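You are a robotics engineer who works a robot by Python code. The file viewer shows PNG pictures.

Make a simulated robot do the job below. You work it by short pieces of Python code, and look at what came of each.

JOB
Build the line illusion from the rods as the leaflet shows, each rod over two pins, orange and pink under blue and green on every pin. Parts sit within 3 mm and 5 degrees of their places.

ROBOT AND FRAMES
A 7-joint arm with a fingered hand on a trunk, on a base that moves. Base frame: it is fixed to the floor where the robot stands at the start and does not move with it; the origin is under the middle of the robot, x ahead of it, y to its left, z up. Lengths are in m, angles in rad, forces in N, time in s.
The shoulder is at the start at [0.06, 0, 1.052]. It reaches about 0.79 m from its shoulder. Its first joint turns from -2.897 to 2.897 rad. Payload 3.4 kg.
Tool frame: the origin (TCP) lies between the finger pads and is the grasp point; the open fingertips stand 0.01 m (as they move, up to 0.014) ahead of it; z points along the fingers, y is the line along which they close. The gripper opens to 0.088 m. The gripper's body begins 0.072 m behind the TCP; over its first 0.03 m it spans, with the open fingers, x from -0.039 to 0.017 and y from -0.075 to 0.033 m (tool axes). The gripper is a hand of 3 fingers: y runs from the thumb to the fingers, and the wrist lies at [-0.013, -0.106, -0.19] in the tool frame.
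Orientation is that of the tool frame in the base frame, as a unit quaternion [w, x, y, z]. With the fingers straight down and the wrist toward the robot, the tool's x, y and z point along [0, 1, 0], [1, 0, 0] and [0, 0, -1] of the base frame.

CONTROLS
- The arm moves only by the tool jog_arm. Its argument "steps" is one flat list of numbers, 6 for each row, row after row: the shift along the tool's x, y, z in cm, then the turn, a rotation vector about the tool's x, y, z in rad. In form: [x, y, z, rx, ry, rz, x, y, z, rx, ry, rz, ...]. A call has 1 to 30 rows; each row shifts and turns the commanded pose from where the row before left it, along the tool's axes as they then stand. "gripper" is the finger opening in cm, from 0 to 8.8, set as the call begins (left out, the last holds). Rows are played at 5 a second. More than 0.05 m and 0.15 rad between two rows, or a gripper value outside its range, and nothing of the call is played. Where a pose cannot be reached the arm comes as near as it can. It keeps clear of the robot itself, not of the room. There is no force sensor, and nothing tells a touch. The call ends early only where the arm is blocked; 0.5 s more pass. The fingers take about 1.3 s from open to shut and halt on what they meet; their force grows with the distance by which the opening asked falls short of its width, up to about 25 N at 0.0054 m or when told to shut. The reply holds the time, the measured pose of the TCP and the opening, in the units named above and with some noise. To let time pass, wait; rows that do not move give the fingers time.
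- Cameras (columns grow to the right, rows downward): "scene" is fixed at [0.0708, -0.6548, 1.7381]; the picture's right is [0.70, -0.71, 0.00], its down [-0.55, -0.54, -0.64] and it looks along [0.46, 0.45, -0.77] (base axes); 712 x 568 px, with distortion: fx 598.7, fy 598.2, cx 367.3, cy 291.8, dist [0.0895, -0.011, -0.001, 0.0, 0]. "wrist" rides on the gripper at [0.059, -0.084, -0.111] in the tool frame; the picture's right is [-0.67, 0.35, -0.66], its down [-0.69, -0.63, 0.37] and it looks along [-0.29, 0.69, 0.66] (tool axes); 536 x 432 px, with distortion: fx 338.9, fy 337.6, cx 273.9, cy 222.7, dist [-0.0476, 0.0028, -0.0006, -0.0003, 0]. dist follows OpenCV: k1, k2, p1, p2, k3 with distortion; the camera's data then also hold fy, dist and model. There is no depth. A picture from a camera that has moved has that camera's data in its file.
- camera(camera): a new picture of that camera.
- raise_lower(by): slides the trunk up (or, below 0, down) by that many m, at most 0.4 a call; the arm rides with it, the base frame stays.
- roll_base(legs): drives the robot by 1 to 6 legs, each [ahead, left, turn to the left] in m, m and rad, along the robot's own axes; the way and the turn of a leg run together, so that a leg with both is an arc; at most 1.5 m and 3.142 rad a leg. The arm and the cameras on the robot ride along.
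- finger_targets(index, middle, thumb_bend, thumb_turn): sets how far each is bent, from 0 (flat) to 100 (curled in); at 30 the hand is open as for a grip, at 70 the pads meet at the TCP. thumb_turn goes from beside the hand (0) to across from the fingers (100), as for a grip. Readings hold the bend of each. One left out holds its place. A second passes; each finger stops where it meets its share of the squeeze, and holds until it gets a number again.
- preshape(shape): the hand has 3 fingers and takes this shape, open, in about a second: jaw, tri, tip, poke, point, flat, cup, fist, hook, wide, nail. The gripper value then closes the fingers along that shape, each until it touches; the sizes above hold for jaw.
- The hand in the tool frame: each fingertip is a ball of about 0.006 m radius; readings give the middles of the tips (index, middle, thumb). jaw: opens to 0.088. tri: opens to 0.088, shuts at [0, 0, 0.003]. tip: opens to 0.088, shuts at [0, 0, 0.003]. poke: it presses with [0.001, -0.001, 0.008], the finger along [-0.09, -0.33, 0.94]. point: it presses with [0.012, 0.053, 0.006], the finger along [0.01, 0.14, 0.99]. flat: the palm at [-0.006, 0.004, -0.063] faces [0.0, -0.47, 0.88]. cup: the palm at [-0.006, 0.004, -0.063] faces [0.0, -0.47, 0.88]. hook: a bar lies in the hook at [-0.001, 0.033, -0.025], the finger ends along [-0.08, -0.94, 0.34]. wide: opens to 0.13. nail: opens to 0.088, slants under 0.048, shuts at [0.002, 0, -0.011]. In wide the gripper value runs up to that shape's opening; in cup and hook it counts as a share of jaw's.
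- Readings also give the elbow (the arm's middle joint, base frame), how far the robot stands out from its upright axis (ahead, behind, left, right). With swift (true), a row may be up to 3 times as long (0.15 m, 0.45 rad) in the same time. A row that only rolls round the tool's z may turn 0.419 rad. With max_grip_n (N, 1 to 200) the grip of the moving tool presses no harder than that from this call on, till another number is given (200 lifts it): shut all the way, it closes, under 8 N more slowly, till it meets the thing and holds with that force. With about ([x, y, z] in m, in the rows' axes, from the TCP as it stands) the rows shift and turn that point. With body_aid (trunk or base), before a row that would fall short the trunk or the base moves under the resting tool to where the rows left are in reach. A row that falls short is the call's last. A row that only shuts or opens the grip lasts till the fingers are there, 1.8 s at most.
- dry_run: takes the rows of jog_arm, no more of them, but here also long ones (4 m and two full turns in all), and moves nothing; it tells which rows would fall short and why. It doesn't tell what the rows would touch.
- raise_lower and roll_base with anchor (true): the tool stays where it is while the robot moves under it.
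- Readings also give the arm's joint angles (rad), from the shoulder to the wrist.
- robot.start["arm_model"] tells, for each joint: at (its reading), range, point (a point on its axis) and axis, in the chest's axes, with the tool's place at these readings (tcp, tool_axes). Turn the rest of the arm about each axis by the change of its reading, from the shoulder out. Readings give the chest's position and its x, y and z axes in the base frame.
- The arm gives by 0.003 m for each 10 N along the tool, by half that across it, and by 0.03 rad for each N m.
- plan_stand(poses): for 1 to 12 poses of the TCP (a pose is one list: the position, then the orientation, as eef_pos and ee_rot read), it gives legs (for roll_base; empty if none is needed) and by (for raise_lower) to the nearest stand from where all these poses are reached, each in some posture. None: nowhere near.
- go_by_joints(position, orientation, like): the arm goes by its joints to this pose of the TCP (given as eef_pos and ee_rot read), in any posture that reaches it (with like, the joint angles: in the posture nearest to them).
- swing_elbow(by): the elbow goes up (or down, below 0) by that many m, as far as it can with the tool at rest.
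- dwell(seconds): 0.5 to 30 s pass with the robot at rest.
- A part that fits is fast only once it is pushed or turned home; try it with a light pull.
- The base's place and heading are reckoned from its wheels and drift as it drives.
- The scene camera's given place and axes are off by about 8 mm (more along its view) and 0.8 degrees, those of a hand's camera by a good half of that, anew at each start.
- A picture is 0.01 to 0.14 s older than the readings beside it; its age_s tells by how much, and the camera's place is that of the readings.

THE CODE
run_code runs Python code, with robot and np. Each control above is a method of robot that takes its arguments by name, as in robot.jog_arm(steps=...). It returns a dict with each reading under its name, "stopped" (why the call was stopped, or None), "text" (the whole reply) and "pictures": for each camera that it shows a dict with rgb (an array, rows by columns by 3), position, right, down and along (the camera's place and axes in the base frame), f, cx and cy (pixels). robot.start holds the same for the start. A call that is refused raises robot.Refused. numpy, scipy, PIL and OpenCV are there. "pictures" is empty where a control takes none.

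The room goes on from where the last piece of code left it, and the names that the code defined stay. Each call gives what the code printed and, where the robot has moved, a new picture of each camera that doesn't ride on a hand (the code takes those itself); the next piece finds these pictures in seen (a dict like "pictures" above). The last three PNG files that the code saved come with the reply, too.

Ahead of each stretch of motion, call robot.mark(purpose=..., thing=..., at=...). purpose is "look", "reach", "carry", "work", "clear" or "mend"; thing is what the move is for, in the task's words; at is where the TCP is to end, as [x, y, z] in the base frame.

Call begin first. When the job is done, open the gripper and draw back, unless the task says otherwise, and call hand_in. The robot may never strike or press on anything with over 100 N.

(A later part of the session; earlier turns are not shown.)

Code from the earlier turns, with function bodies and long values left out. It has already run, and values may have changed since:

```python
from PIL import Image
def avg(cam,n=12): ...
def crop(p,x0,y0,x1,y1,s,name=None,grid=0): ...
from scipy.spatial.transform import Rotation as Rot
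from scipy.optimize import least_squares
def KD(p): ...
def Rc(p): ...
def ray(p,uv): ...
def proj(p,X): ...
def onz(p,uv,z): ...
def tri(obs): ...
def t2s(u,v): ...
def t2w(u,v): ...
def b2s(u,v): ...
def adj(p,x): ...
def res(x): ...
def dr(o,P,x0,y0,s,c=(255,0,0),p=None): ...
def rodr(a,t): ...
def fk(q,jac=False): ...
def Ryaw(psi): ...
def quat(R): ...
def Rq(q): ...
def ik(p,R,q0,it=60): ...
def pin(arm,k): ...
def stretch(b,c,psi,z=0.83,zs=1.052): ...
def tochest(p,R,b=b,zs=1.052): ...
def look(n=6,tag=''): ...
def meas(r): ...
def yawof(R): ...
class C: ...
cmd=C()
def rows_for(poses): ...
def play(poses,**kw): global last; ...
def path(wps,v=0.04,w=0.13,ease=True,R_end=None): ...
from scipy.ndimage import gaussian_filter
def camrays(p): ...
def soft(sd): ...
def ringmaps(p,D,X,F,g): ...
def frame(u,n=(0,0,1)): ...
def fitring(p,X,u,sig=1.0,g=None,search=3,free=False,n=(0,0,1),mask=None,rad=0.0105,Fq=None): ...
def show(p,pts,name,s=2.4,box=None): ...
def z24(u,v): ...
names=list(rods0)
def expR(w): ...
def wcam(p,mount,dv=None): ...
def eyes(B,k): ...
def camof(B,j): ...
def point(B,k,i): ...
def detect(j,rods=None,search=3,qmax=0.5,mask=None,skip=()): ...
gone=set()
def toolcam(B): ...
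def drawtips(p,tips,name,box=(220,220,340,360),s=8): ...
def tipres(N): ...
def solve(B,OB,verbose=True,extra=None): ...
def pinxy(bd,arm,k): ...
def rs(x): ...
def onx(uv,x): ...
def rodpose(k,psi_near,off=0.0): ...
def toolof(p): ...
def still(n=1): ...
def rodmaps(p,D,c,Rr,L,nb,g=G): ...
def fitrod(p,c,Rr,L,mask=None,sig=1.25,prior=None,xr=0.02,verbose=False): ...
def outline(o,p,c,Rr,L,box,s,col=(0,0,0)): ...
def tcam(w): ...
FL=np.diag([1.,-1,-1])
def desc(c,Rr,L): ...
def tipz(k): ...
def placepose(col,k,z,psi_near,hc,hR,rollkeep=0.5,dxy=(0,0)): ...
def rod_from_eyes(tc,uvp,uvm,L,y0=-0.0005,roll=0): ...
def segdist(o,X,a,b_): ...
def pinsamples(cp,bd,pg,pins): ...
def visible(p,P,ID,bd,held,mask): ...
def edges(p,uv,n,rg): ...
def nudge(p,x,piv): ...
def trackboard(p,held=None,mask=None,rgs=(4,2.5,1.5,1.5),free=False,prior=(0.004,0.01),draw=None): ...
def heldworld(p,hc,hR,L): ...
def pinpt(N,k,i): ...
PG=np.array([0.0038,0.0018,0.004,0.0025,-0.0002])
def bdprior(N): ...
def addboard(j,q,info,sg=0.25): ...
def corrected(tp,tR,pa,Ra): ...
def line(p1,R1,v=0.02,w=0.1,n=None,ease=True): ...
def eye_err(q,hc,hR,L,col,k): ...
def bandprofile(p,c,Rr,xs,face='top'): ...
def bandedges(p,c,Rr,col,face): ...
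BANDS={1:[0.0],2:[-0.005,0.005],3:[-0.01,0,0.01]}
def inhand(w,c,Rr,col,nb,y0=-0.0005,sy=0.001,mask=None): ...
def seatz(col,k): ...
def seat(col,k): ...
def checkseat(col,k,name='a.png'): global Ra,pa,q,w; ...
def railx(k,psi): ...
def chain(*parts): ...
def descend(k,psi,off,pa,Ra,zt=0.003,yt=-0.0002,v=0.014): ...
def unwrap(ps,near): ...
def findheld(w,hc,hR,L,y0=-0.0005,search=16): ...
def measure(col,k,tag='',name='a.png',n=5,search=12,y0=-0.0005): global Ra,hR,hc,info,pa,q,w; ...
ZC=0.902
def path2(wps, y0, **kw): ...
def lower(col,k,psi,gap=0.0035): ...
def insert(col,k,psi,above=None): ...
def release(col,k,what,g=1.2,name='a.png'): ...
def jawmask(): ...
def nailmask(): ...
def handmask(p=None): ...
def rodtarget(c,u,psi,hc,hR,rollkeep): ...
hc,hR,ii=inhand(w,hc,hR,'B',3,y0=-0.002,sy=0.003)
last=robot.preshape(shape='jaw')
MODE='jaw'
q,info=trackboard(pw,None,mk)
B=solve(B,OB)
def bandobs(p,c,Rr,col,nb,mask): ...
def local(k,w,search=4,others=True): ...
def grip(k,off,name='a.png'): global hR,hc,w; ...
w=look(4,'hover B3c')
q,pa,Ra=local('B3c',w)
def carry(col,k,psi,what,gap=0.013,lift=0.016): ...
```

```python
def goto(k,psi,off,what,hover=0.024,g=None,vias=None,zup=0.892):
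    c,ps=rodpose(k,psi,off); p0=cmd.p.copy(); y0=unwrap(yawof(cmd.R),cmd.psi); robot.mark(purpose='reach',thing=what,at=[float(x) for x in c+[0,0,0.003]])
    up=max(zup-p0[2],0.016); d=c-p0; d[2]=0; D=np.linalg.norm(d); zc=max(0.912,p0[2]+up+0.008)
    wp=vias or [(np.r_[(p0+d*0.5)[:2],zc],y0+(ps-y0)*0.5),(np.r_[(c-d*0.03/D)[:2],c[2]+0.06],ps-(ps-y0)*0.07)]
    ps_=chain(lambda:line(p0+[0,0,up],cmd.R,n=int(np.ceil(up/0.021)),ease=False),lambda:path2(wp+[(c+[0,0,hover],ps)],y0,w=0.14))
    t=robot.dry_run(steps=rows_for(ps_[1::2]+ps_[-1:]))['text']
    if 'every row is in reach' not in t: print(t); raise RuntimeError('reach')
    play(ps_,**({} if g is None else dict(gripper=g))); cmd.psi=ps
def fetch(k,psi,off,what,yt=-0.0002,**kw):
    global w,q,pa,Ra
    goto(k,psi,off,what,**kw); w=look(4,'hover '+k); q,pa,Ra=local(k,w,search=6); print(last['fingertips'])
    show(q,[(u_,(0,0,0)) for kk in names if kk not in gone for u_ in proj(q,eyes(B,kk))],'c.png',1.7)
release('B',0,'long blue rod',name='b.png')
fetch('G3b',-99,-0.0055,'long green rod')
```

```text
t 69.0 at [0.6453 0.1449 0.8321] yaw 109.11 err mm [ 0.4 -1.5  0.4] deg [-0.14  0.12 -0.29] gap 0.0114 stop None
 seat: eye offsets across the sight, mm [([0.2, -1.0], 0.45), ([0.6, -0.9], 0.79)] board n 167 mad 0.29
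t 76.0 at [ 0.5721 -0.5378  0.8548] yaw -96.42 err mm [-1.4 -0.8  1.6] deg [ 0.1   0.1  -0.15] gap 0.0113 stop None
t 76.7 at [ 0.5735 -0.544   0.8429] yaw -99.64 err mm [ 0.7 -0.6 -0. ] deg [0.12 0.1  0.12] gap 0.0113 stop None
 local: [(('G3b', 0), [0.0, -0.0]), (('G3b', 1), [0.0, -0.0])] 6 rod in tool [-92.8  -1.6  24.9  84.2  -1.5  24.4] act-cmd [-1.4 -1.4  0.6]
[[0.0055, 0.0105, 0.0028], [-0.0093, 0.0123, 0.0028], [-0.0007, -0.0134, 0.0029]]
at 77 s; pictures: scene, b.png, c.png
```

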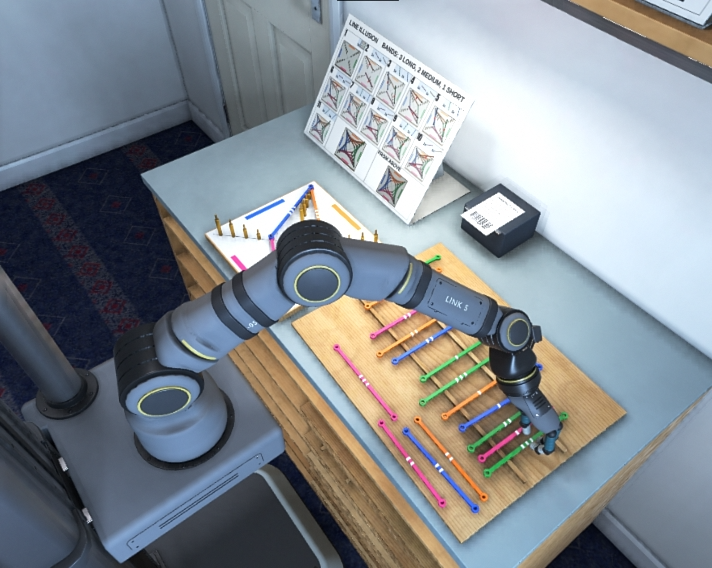

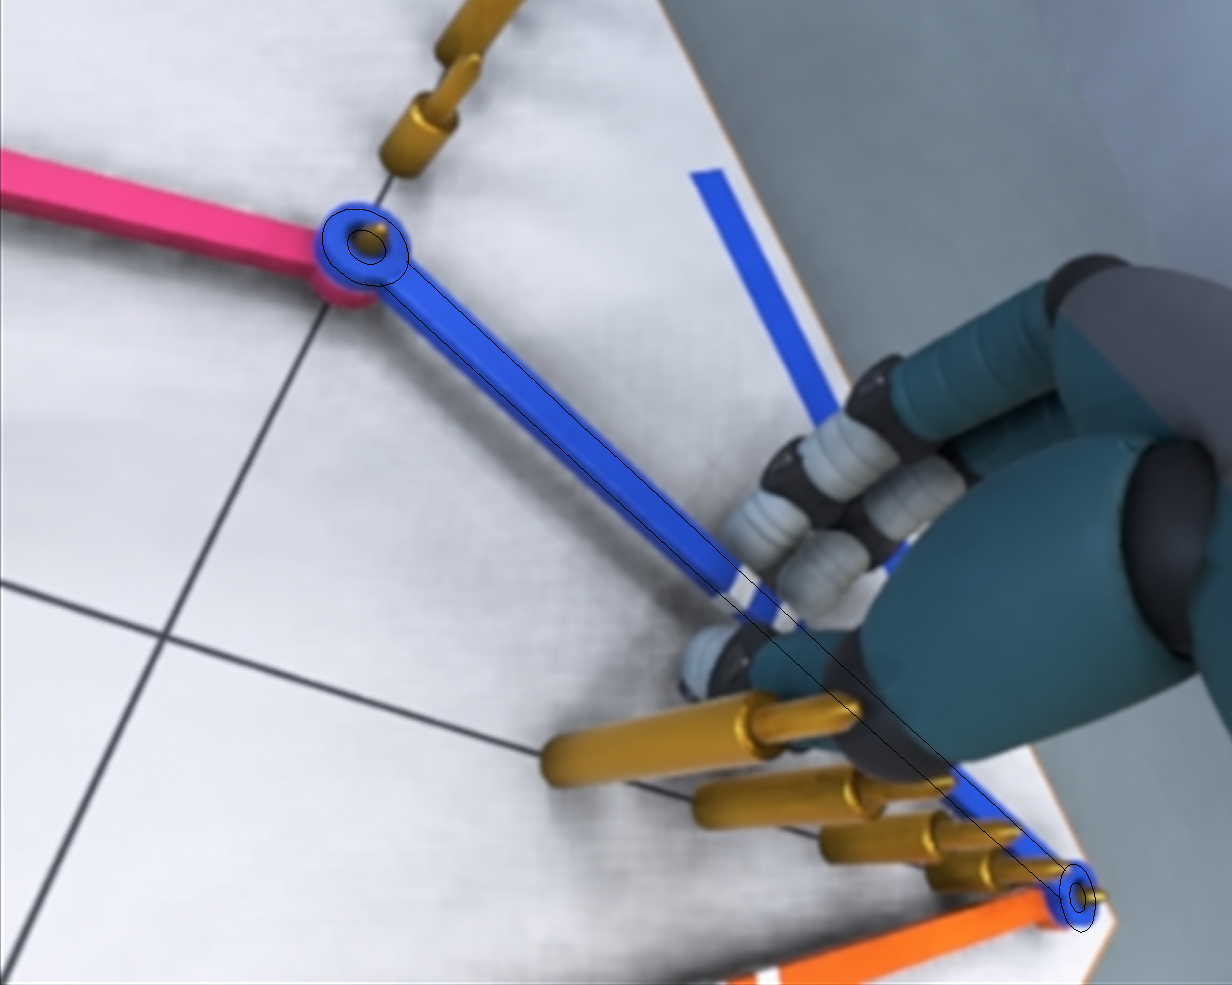

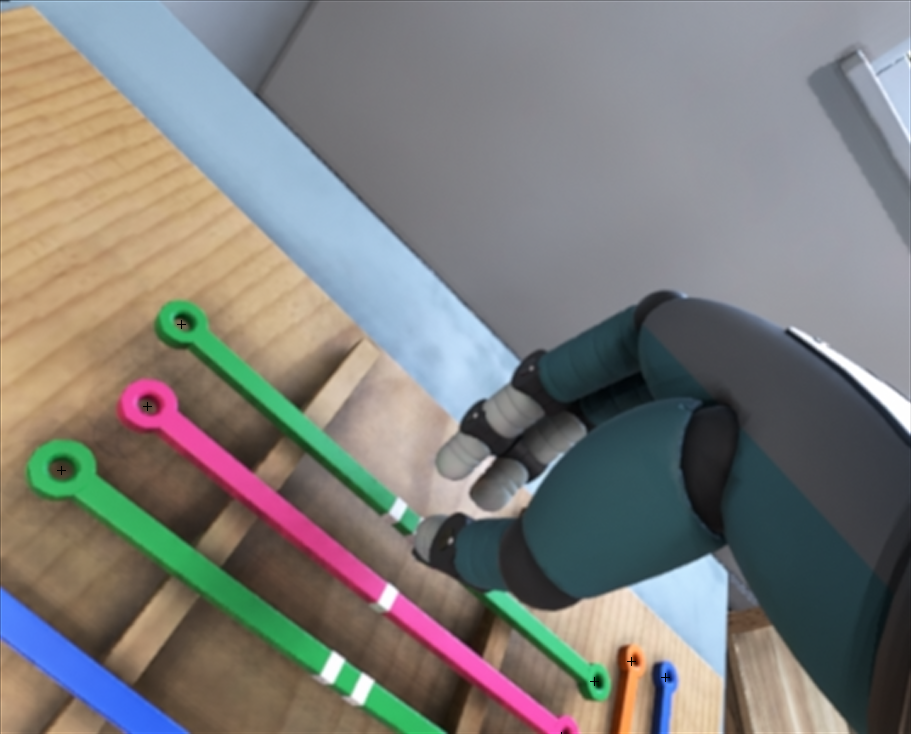

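```python
descend('G3b',-99,-0.0055,pa,Ra,yt=-0.0014); grip('G3b',-0.0055,'b.png')
assert abs(hc[2]-0.002)<0.002 and abs(Rot.from_matrix(hR@FL).as_rotvec()[0])<0.2
carry('G',0,-70,'long green rod',gap=0.014); print(last['joint angles'],last['fingertips'])
er=measure('G',0,'G0 high')
```

```text
t 77.7 at [ 0.5738 -0.5448  0.8224] yaw -99.64 err mm [-0.1 -1.3  1.1] deg [0.12 0.1  0.13] gap 0.0113 stop None
t 78.9 at [ 0.5741 -0.5448  0.8226] yaw -99.64 err mm [ 0.2 -1.3  1.3] deg [0.12 0.1  0.13] gap 0.002 stop None
 grip: c [-7.6 -1.1  2.1] roll/pitch/yaw [ 5.92  0.49 -0.69] ends [-96.1  -0.1   2.9  80.9  -2.1   1.3] {'q': [0.28, 0.14, 0.14, 0.14, 0.17, 0.39, 0.11, 0.16, 0.26, 0.31], 'bands': 0, 'res': [0.2, -0.7], 'uv': [384.1, 399.9, 130.3, 172.2]} [[0.0045, 0.0048, 0.0024], [-0.0085, 0.0064, 0.0032], [-0.0002, -0.0071, 0.0022]]
t 83.6 at [0.5612 0.0015 0.8547] yaw -71.69 err mm [ 0.6 -0.3 -0.3] deg [-0.18 -0.16 -0.41] gap 0.0019 stop None
[-0.766, 0.648, 0.044, 1.724, -0.742, 1.176, 2.354] [[0.0045, 0.0048, 0.0024], [-0.0085, 0.0064, 0.0032], [-0.0002, -0.0071, 0.0022]]
 hand: c [-7.1 -0.7  2.8] roll/pitch/yaw [ 4.44  0.74 -0.92] ends [-95.7   0.7   4.   81.4  -2.1   1.6] {'q': [0.24, 0.39, 0.23, 0.23, 0.24, 0.12, 0.08, 0.09, 0.11, 0.11], 'bands': 0, 'res': [0.1, -0.3], 'uv': [382.2, 398.2, 129.3, 171.7]}
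 board: n 216 mad 0.19 x [-0.06  0.72  0.17  0.03 -0.11  0.  ] sd [0.03 0.04 0.07 0.09 0.03 0.02] B0B1B2B3B4C0C1C2C3C4
 eye - tip (mm; z = gap): [[1.37, -1.02, 12.64], [1.53, -1.44, 13.46]]  act-cmd [ 0.9 -1.  -0.3] [-0.2  -0.11 -0.38]
at 84 s; pictures: scene, b.png, a.png
```

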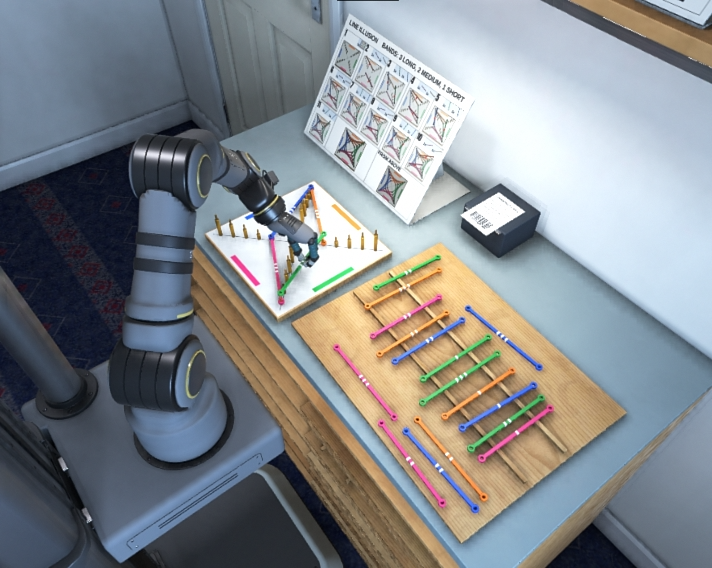

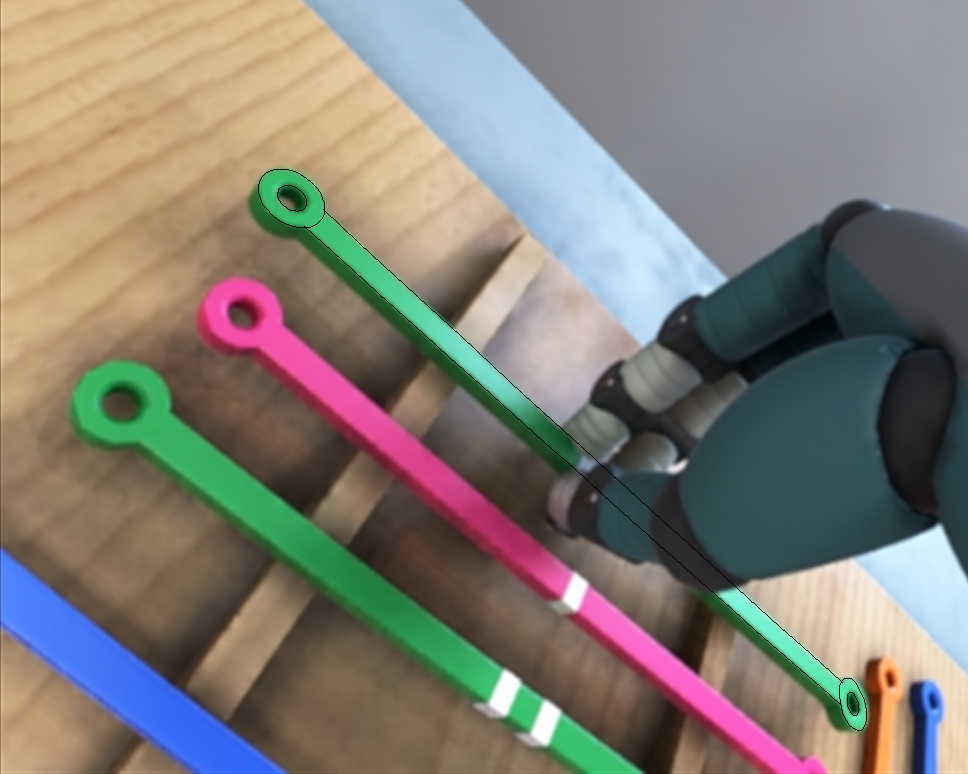

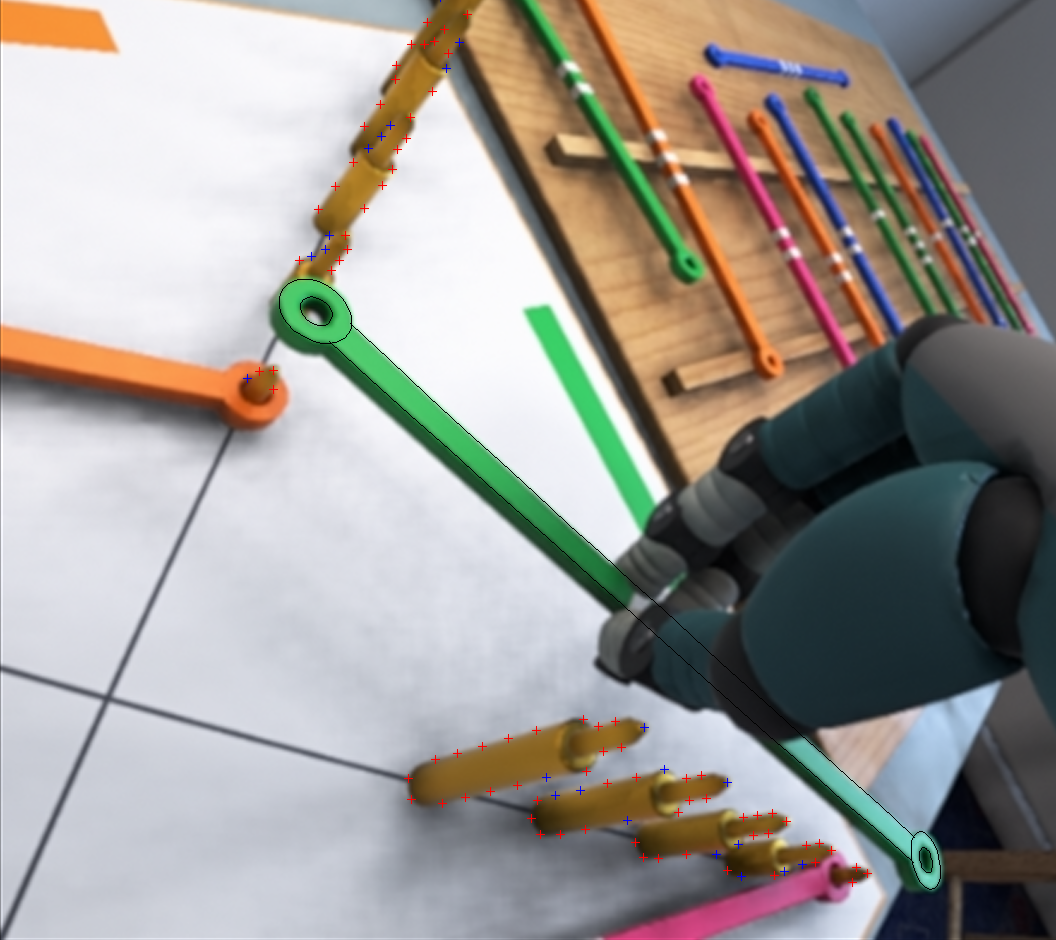

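```python
def bandobs(p,c,Rr,col,nb,mask):
    out=[]; ch={'O':2,'P':1,'G':0,'B':0}[col]; o=Rr.T@(p['position']-c); sg=np.sign(o[1])
    for x0 in BANDS[nb]:
        xt=(c+Rr[:,0]*x0)[0]; both=xt>0.0095 or (MODE=='nail' and -0.0165<xt<-0.011)
        if not(both or xt>0.0025): continue
        for face in('top','side') if both else ('top',):
            xs=x0+np.arange(-0.004 if both else 0.0008,0.004,0.0001); I=bandprofile(p,c,Rr,xs,face); g=gaussian_filter(I[:,ch],3,order=1,mode='nearest')
            f=lambda i:xs[i]+0.00005*(g[i-1]-g[i+1])/(g[i-1]-2*g[i]+g[i+1]); i,j=g.argmax(),g.argmin()
            loc=np.array([0,sg*0.0008,0.002]) if face=='top' else np.array([0,sg*0.003,0])
            if not 2<j<len(xs)-3: continue
            if both:
                if not 0<i<len(xs)-1: continue
                a,b_=f(i),f(j)
                if 0.0038<b_-a<0.0048: out.append((loc+[x0,0,0],proj(p,c+Rr@(loc+[(a+b_)/2-(0 if face=='top' else 5e-5),0,0]))[0],0.2 if face=='top' else 0.3))
            elif g[j]<-2: out.append((loc+[x0+0.00215,0,0],proj(p,c+Rr@(loc+[f(j),0,0]))[0],0.35))
    return out
def put(col,k,psi,above=None,tol=1.45):
    lower(col,k,psi); er=measure(col,k,'low',search=0,name='b.png')
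    if np.linalg.norm(er[:,:2],axis=1).max()>tol:
        print('OFF - not inserting'); return False
    insert(col,k,psi,above); er=measure(col,k,'in',search=8)
    return er[:,2].max()<-3.5 and np.linalg.norm(er[:,:2],axis=1).max()<2
print(put('G',0,-70,above=0.004),last['fingertips'])
```

```text
t 84.5 at [0.5604 0.004  0.8463] yaw -70.99 err mm [1.2 1.  0.9] deg [-0.29 -0.13  0.13] gap 0.0019 stop None
 hand: c [-7.2 -0.7  2.7] roll/pitch/yaw [ 4.29  0.85 -1.03] ends [-95.8   0.8   4.1  81.3  -2.3   1.3] {'q': [0.33, 0.54, 0.52, 0.41, 0.32, 0.59, 0.09, 0.1, 0.11, 0.12], 'bands': 1, 'res': [-0.3, -0.4, 0.2], 'uv': [382.3, 398.1, 129.4, 171.8]}
 board: n 187 mad 0.18 x [-0.78  0.55 -0.28  0.08  0.01 -0.02] sd [0.03 0.04 0.08 0.1  0.05 0.03] B1B2B3B4C0C1C2C3C4
 eye - tip (mm; z = gap): [[-0.09, 0.14, 4.03], [-0.58, 1.55, 4.07]]  act-cmd [ 0.7 -0.1  0.1] [-0.21  0.   -0.01]
OFF - not inserting
False [[0.0045, 0.0048, 0.0024], [-0.0085, 0.0064, 0.0032], [-0.0002, -0.0071, 0.0022]]
at 84 s; pictures: scene, b.png
```

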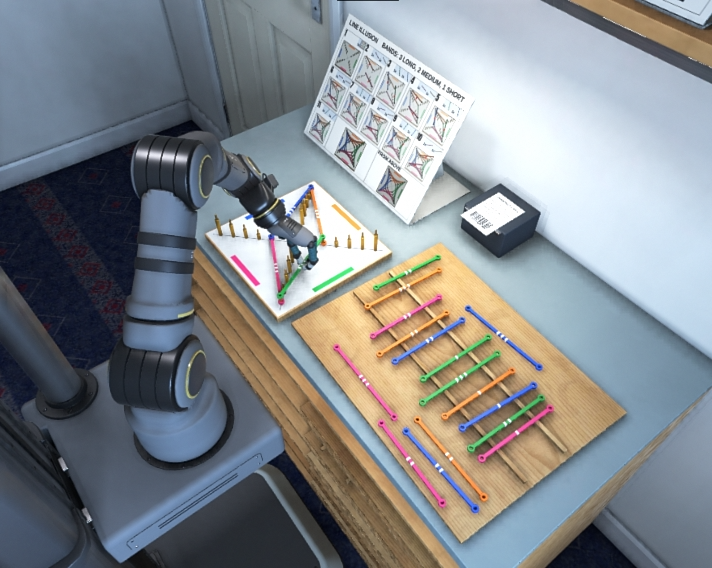

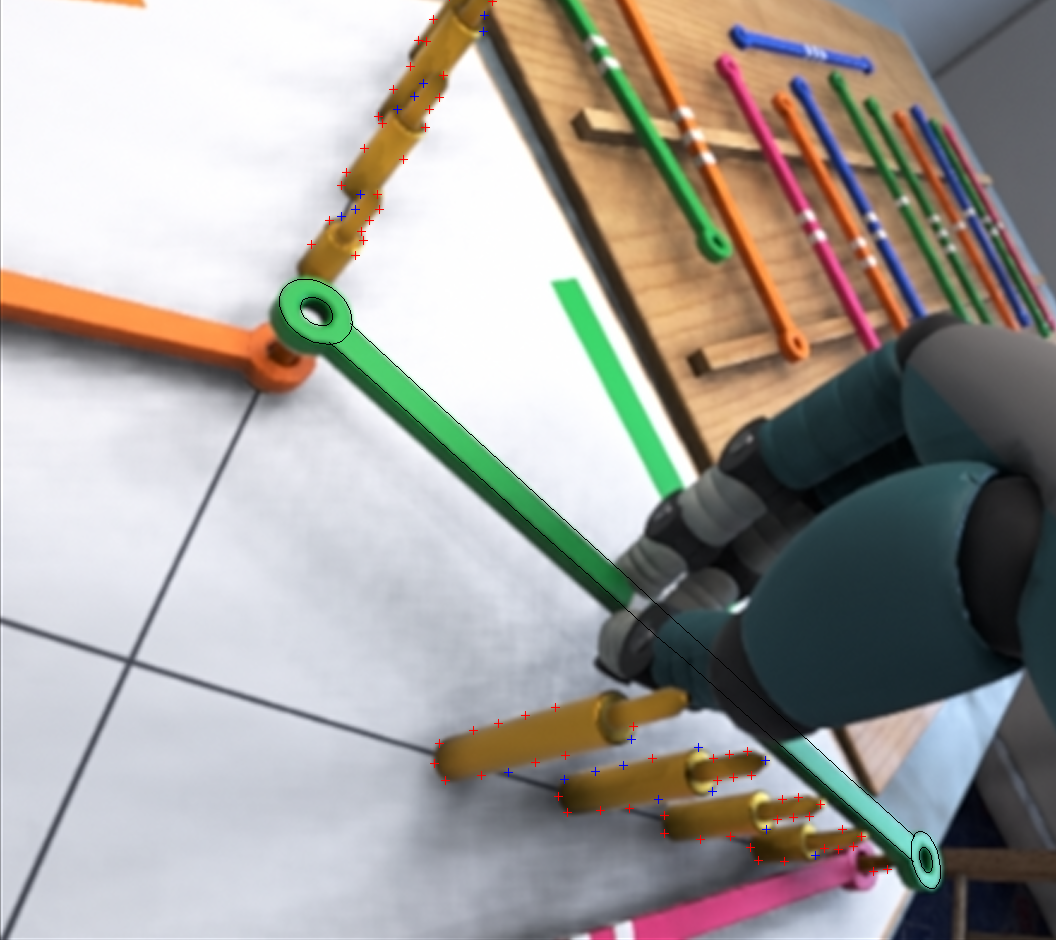

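```python
MEANP=np.array([0.0004,-0.0002,0.0002]); MEANR=np.radians([0,0,-0.1])
def expect(g):
    dp=pa-cmd.p; dr_=Rot.from_matrix(Ra@cmd.R.T).as_rotvec()
    return MEANP+g*(dp-MEANP),MEANR+g*(dr_-MEANR)
def lower(col,k,psi,gap=0.0035):
    tp,tR=placepose(col,k,tipz(k)+0.002+gap,psi,hc,hR); dp,dr_=expect(0.5); cp_=tp-dp; cR_=expR(-dr_)@tR
    d=cp_-cmd.p; p0=cmd.p.copy()
    play([(p0+d*[1,1,0.5],cR_),(cp_,cR_)] if abs(d[2])>0.004 else [(cp_,cR_)])
def insert(col,k,psi,above=None):
    above=above if above is not None else (0.0055 if col in 'OP' else 0.003)
    tp,tR=placepose(col,k,seatz(col,k)+above,psi,hc,hR); d=(tp+tR@hc)-(pa+Ra@hc); d[:2]*=0.75; p0=cmd.p.copy()
    dy=Rot.from_matrix(tR@Ra.T).as_rotvec()[2]; R1=expR([0,0,0.6*dy])@cmd.R
    play([(p0+d*[1,1,0.15],R1),(p0+d*[1,1,0.55],R1),(p0+d,R1)])
insert('G',0,-70,0.004); er=measure('G',0,'in',search=8); print(last['fingertips'])
```

```text
t 85.4 at [0.5614 0.0011 0.836 ] yaw -71.57 err mm [ 2.  -1.3  1. ] deg [-0.33  0.08 -0.17] gap 0.0019 stop None
 hand: c [-7.3 -0.9  2.7] roll/pitch/yaw [ 4.78  1.11 -1.21] ends [-95.8   0.9   4.5  81.2  -2.7   0.9] {'q': [0.56, 0.43, 0.51, 0.56, 0.68, 0.69, 0.1, 0.1, 0.11, 0.12], 'bands': 1, 'res': [-0.2, -0.5, 0.2], 'uv': [381.6, 398.0, 129.2, 171.9]}
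 board: n 172 mad 0.22 x [ 0.26  0.32  0.04  0.06 -0.13  0.04] sd [0.03 0.05 0.07 0.11 0.05 0.03] B1B2B3B4C1C2C3C4
 eye - tip (mm; z = gap): [[0.1, -0.84, -6.52], [-0.11, -0.22, -5.74]]  act-cmd [ 0.8 -1.   0.4] [-0.38 -0.03 -0.17]
[[0.0045, 0.0048, 0.0024], [-0.0085, 0.0064, 0.0032], [0.0, -0.0087, 0.0019]]
at 85 s; pictures: scene, a.png
```

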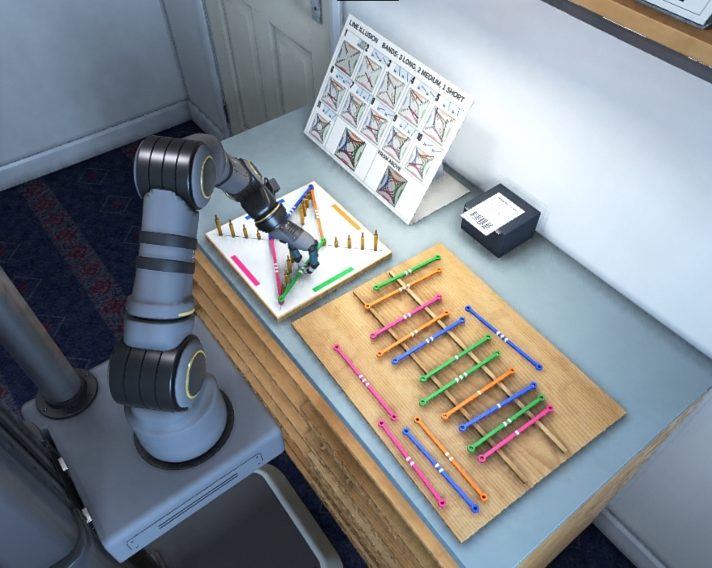

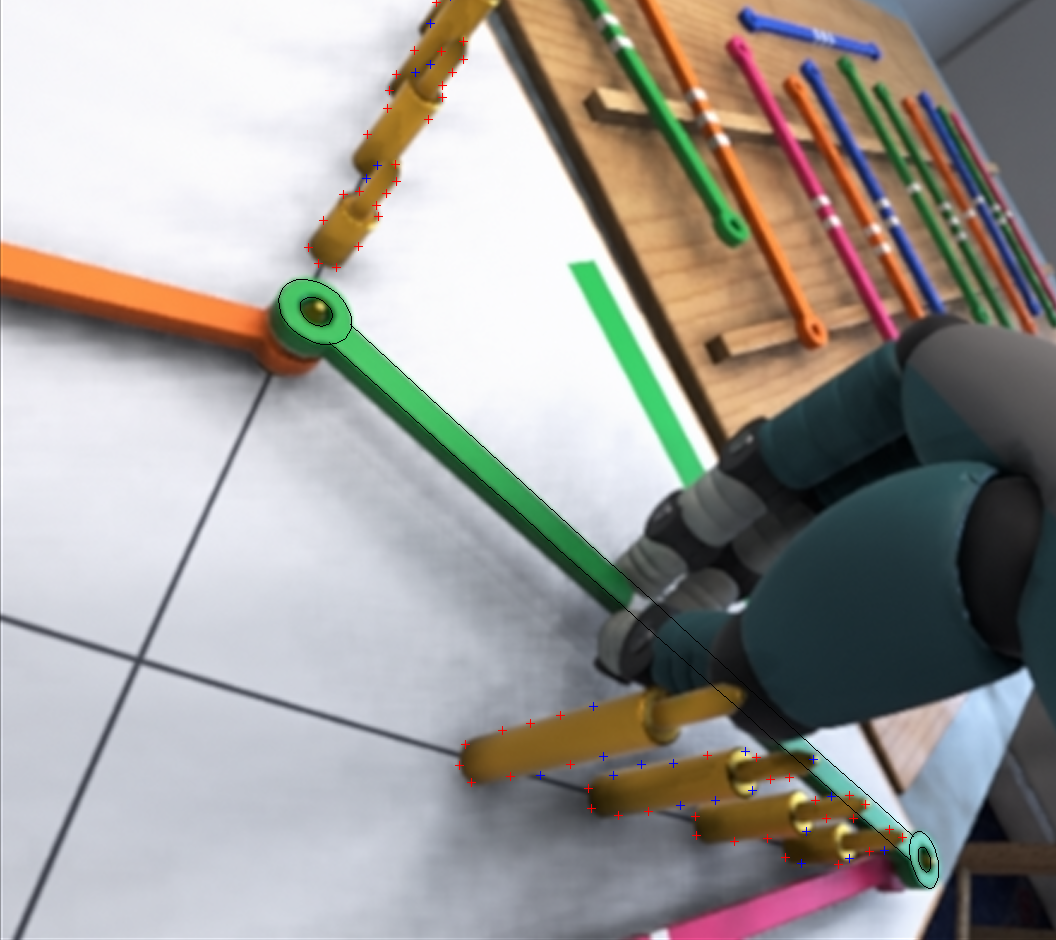

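```python
def seatz(col,k): return B['bd'][3]+PG[2]+k*B['bd'][6]+(0.0021 if col in 'OP' else 0.0064)
release('G',0,'long green rod',name='b.png')
fetch('O2a',-99,0.007,'medium orange rod')
```

```text
t 86.7 at [0.5603 0.0011 0.8354] yaw -71.68 err mm [ 0.9 -1.3  0.4] deg [-0.29 -0.14 -0.28] gap 0.0114 stop None
 seat: eye offsets across the sight, mm [([1.2, -0.5], 0.44), ([0.9, -0.2], 0.59)] board n 178 mad 0.30
t 89.6 at [ 0.5958 -0.2592  0.8433] yaw -99.06 err mm [0.8 0.9 0.4] deg [-0.21  0.25  0.02] gap 0.0119 stop None
 local: [(('O2a', 0), [0.0, -0.0]), (('O2a', 1), [-0.2, 0.1])] 8 rod in tool [-75.1  -0.2  25.1  88.2  -0.3  24.2] act-cmd [ 0.5 -0.2  0.7]
[[0.0053, 0.0124, 0.0025], [-0.0089, 0.012, 0.0031], [0.0004, -0.0131, 0.0036]]
at 90 s; pictures: scene, b.png, c.png
```

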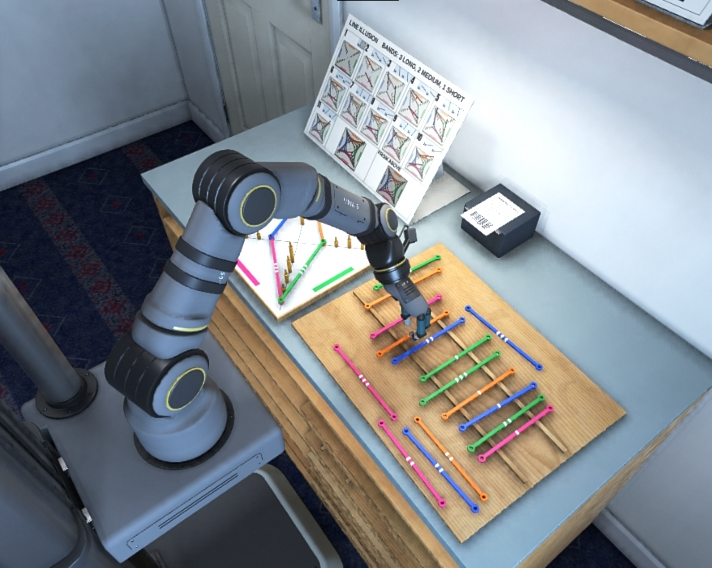

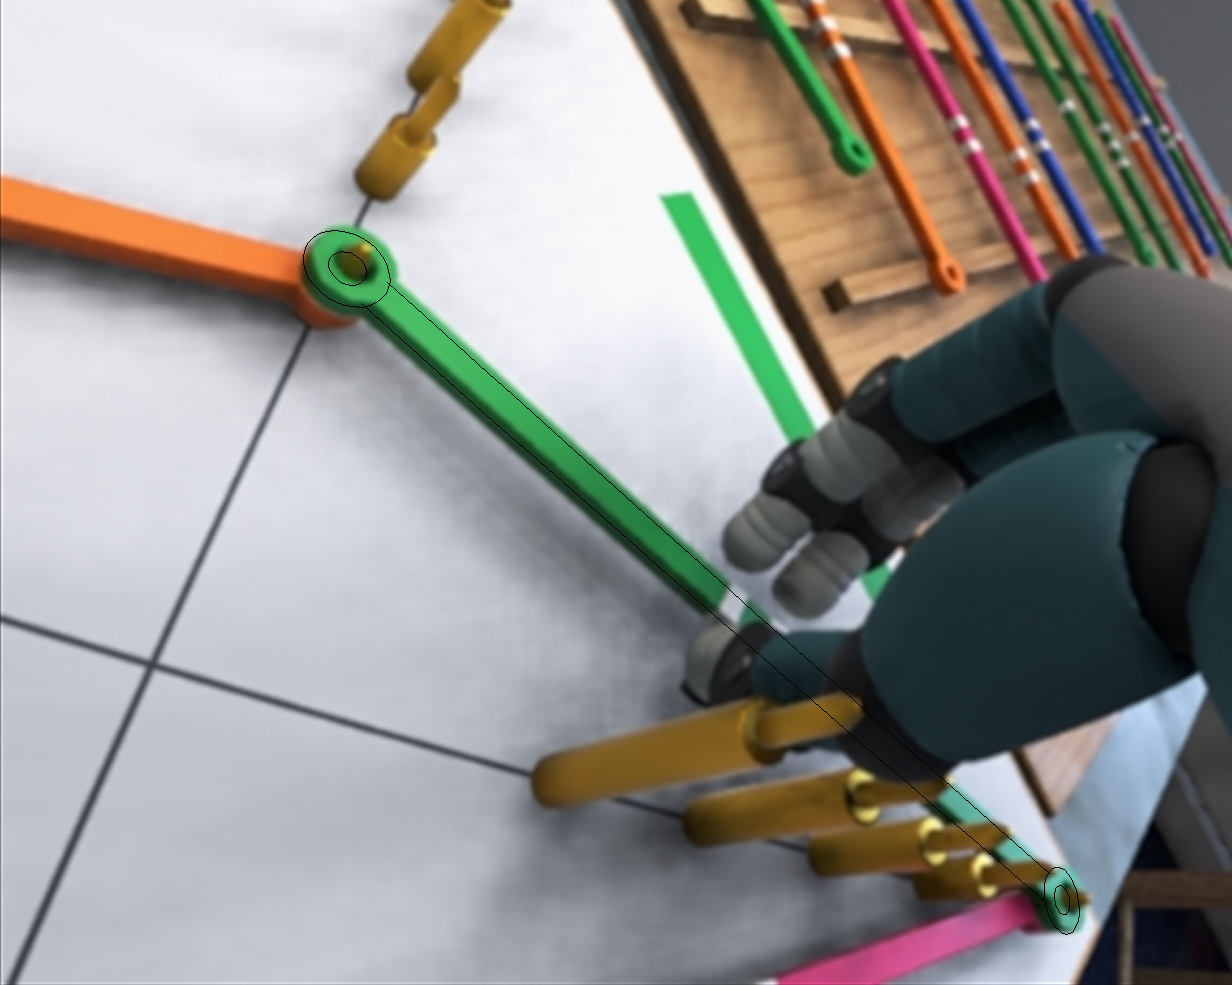

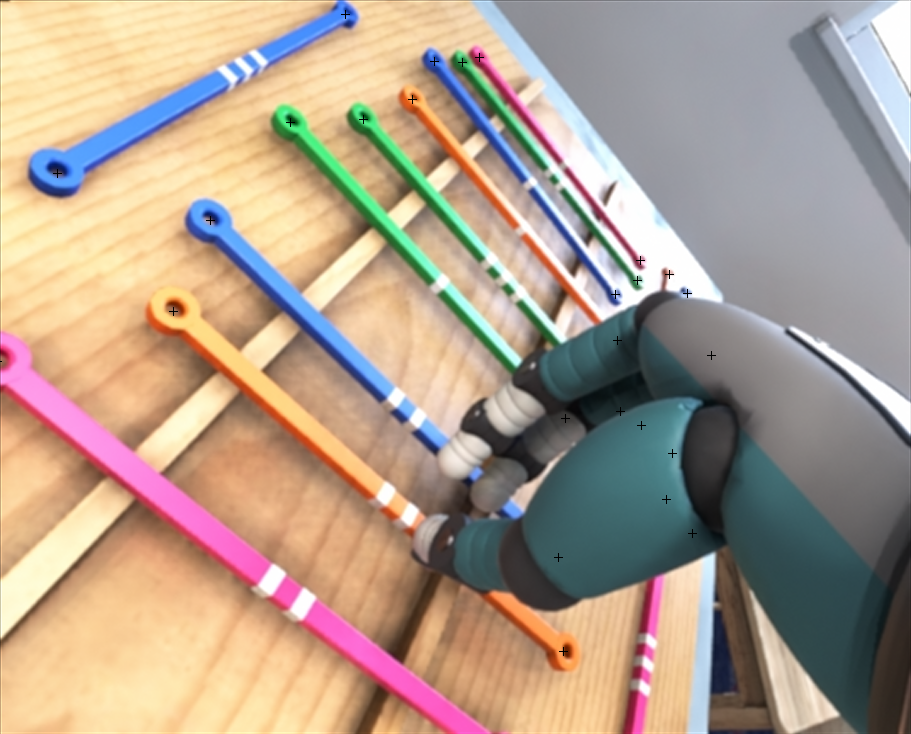

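```python
def gripok():
    e=np.degrees(Rot.from_matrix(hR@FL).as_rotvec()); assert abs(hc[2]-0.002)<0.0025 and abs(e[0])<12 and abs(e[1])<3 and abs(e[2])<4,'odd grip'
def put(col,k,psi,above=None,tol=1.9):
    lower(col,k,psi); er=measure(col,k,'low',search=0,name='b.png')
    if np.linalg.norm(er[:,:2],axis=1).max()>tol or info['mad']>0.4:
        print('OFF - not inserting'); return False
    insert(col,k,psi,above); er=measure(col,k,'in',search=8)
    return er[:,2].max()<-3.5 and np.linalg.norm(er[:,:2],axis=1).max()<2
def saneh(er):
    e=np.degrees(Rot.from_matrix(hR@FL).as_rotvec()); assert np.abs(er[:,:2]).max()<7 and abs(e[0])<12 and abs(e[1])<4 and info['mad']<0.4,'odd measure'
descend('O2a',-99,0.007,pa,Ra,yt=0.0002,zt=0.0033); grip('O2a',0.007,'c.png'); gripok()
carry('O',1,-21,'medium orange rod',gap=0.013); er=measure('O',1,'high'); saneh(er)
print(put('O',1,-21))
```

```text
t 90.6 at [ 0.5974 -0.2598  0.8231] yaw -99.06 err mm [ 2.9 -0.1  1.5] deg [ 0.    0.   -0.01] gap 0.0119 stop None
t 92.0 at [ 0.5973 -0.2598  0.8229] yaw -99.06 err mm [ 2.8 -0.1  1.3] deg [ 0.    0.   -0.01] gap 0.0013 stop None
 grip: c [ 4.3 -3.7 -1.7] roll/pitch/yaw [7.18 4.37 2.41] ends [-77.   -7.5   4.3  85.6   0.1  -7.7] {'q': [0.43, 0.37, 0.25, 0.22, 0.22, 0.3, 0.18, 0.17, 0.22], 'bands': 0, 'res': [0.9, -3.4], 'uv': [359.6, 395.4, 133.0, 149.3]} [[0.0044, 0.0077, 0.0028], [-0.0093, 0.0062, 0.0046], [0.0005, -0.0076, 0.0022]]
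Traceback (most recent call last):
  File "code54", line 12, in <module>
    descend('O2a',-99,0.007,pa,Ra,yt=0.0002,zt=0.0033); grip('O2a',0.007,'c.png'); gripok()
                                                                                   ~~~~~~^^
  File "code54", line 3, in gripok
    e=np.degrees(Rot.from_matrix(hR@FL).as_rotvec()); assert abs(hc[2]-0.002)<0.0025 and abs(e[0])<12 and abs(e[1])<3 and abs(e[2])<4,'odd grip'
                                                             ^^^^^^^^^^^^^^^^^^^^^^^^^^^^^^^^^^^^^^^^^^^^^^^^^^^^^^^^^^^^^^^^^^^^^^^^
AssertionError: odd grip
at 92 s; pictures: scene, c.png
```

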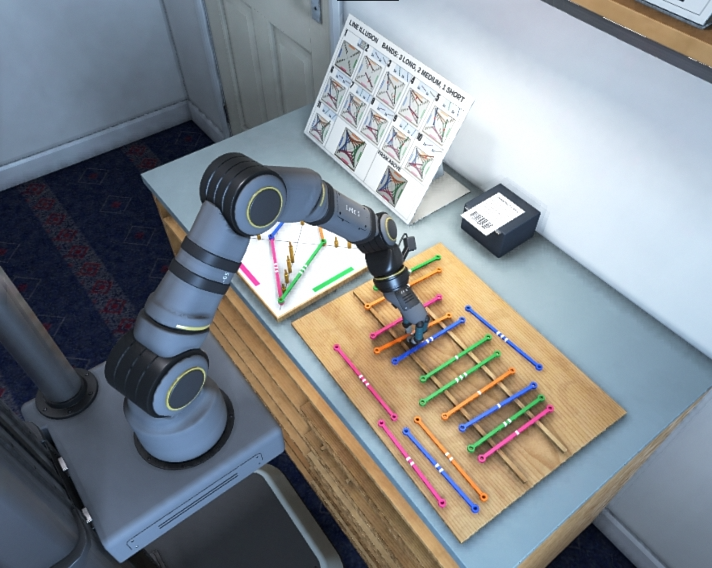

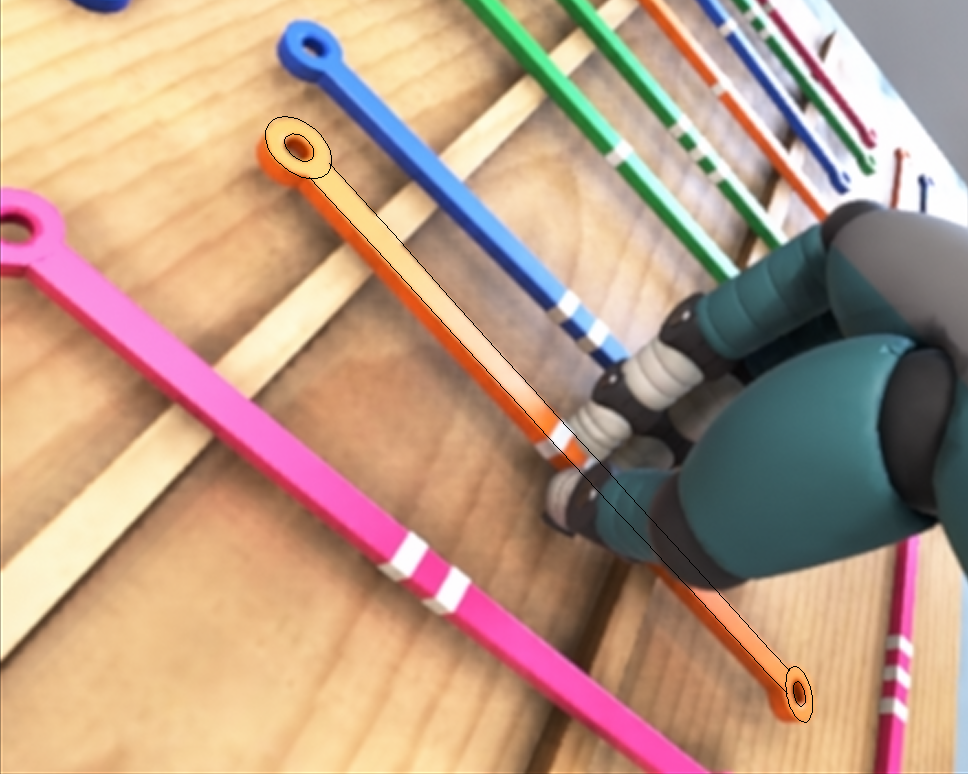

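```python
L2=B['L'][1]
c_,R_=rod_from_eyes(tcam(w),(133.0,149.3),(359.6,395.4),L2,-0.0003,0.08); print(desc(c_,R_,L2))
print([bandedges(tcam(w),c_,R_,'O',f) for f in('top','side')])
c2,R2,ii=inhand(w,c_,R_,'O',2); print(desc(c2,R2,L2),ii)
box=(100,110,400,430); o=crop(w,*box,3.8); outline(o,tcam(w),c2,R2,L2,box,3.8); Image.fromarray(o).save('a.png')
Sn=avg('scene',6); Sx=camof(B,'S'); Sx['rgb']=Sn['rgb']
for cc,RR in((hc,hR),(c_,R_),(c2,R2)):
    e=heldworld(wcam(w,B['M']),cc,RR,L2); print(e.ravel(),[ (fitring(Sx,e[i],e[1-i]-e[i],sig=0.9)['s']*1.8).round(1) for i in(0,1)])
```

```text
c [6.8 0.5 3.4] roll/pitch/yaw [ 4.64 -0.71  6.8 ] ends [-74.2  -9.1   2.   87.9  10.1   4.8]
[[np.float64(-5.28), np.float64(-3.75), np.float64(1.75), np.float64(6.1)], [np.float64(-10.73), np.float64(-9.31), np.float64(-5.47), np.float64(-2.07), np.float64(1.89), np.float64(6.23)]]
c [ 6.1 -0.2  2.6] roll/pitch/yaw [5.62 0.67 5.64] ends [-75.2  -8.2   3.1  87.3   7.9   2. ] {'q': [0.37, 0.33, 0.2, 0.21, 0.16, 0.29, 0.27, 0.18, 0.19], 'bands': 2, 'res': [4.0, -0.3, -0.7, -0.7], 'uv': [359.1, 394.8, 133.1, 149.5]}
[ 0.5215 -0.2417  0.8182  0.681  -0.2749  0.8299] [array([ 0.2, -1.9]), array([-9. ,  4.1])]
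[ 0.5245 -0.2406  0.8206  0.6816 -0.2852  0.8175] [array([-1.6,  1.5]), array([-2.6,  6.6])]
[ 0.5235 -0.2413  0.8194  0.6814 -0.2828  0.8203] [array([-1.3, -0.1]), array([-1.2,  0.2])]
at 92 s; pictures: a.png
```

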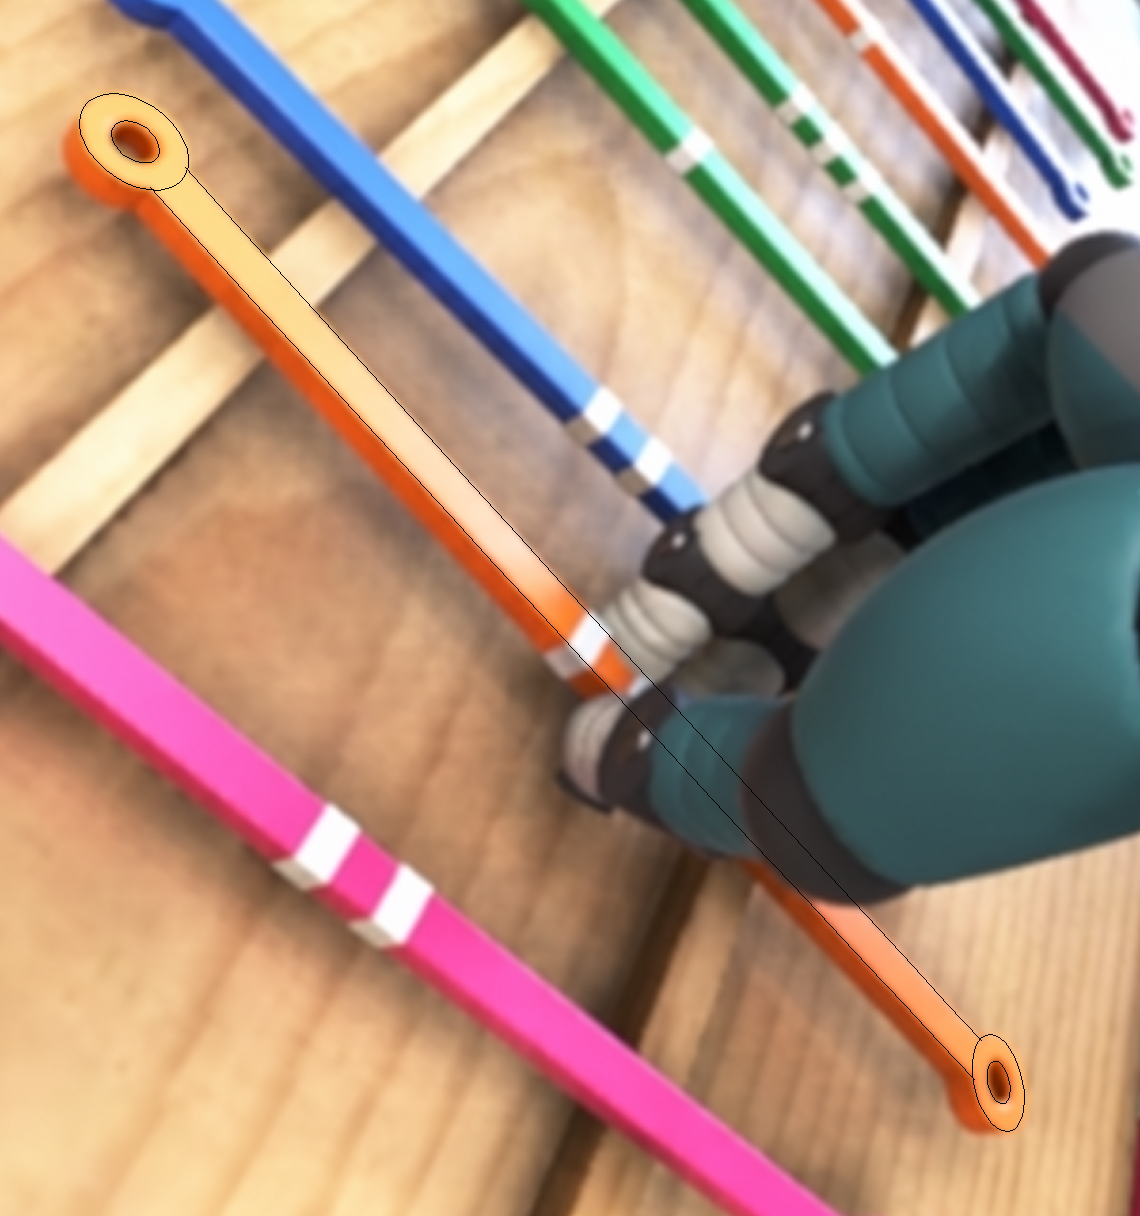

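```python
def inhand(w,c,Rr,col,nb,y0=-0.0005,sy=0.0008,mask=None):
    L=B['L'][nb-1]; tc=tcam(w); c,Rr,qs=fitrod(tc,c,Rr,L,handmask() if mask is None else mask)
    e0=np.array([c-Rr[:,0]*L/2,c+Rr[:,0]*L/2]); uv0=proj(tc,e0); t=(uv0[1]-uv0[0])/np.linalg.norm(uv0[1]-uv0[0]); d0=np.linalg.norm(e0[1]-tc['position'])
    bo=[]
    for it in range(3):
        def rs(x):
            cc=c+x[:3]; RR=Rr@expR([0,x[3],x[4]]); e=np.array([cc-RR[:,0]*L/2,cc+RR[:,0]*L/2])
            a=(np.linalg.norm(e[1]-tc['position'])-d0)/0.001
            r=list((proj(tc,e)-uv0).ravel()/0.1)+[a/(1+(a/2)**2)**0.35]
            r.append(((cc-RR[:,0]*cc[0])[1]-y0)/sy)
            return r+[(proj(tc,cc+RR@l)[0]-m)@t/s for l,m,s in bo]
        o=least_squares(rs,np.zeros(5),x_scale=1e-3); x=o.x; c,Rr=c+x[:3],Rr@expR([0,x[3],x[4]])
        if it<2: bo=bandobs(tc,c,Rr,col,nb,None)
    return c,Rr,dict(q=[a[1] for a in qs][:2],bands=len(bo),res=o.fun[4:].round(1).tolist(),uv=uv0.round(1).ravel().tolist())
hc,hR=c2,R2
carry('O',1,-21,'medium orange rod',gap=0.014); er=measure('O',1,'high',search=20); print(last['fingertips'])
```

```text
t 96.9 at [0.6838 0.0763 0.865 ] yaw -15.93 err mm [ 2.1 -1.6 -1.1] deg [ 0.13 -0.19 -0.38] gap 0.0009 stop None
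 hand: c [ 5.9 -0.1  2.7] roll/pitch/yaw [2.5  0.81 4.71] ends [-75.4  -6.8   3.7  87.3   6.6   1.7] {'q': [0.37, 0.2], 'bands': 2, 'res': [0.2, -0.1, 0.3, -0.6], 'uv': [359.0, 392.5, 131.5, 150.6]}
 board: n 228 mad 0.22 x [ 0.48  0.13 -0.19  0.24 -0.16 -0.1 ] sd [0.04 0.03 0.08 0.04 0.06 0.02] A0A1A2A3A4B1B2B3B4
 eye - tip (mm; z = gap): [[2.75, -1.79, 13.0], [1.13, -1.16, 14.58]]  act-cmd [ 1.9 -1.3 -0.1] [ 0.21 -0.24 -0.34]
[[0.0044, 0.0077, 0.0028], [-0.0087, 0.0059, 0.0028], [0.0005, -0.0076, 0.0022]]
at 97 s; pictures: scene, a.png
```

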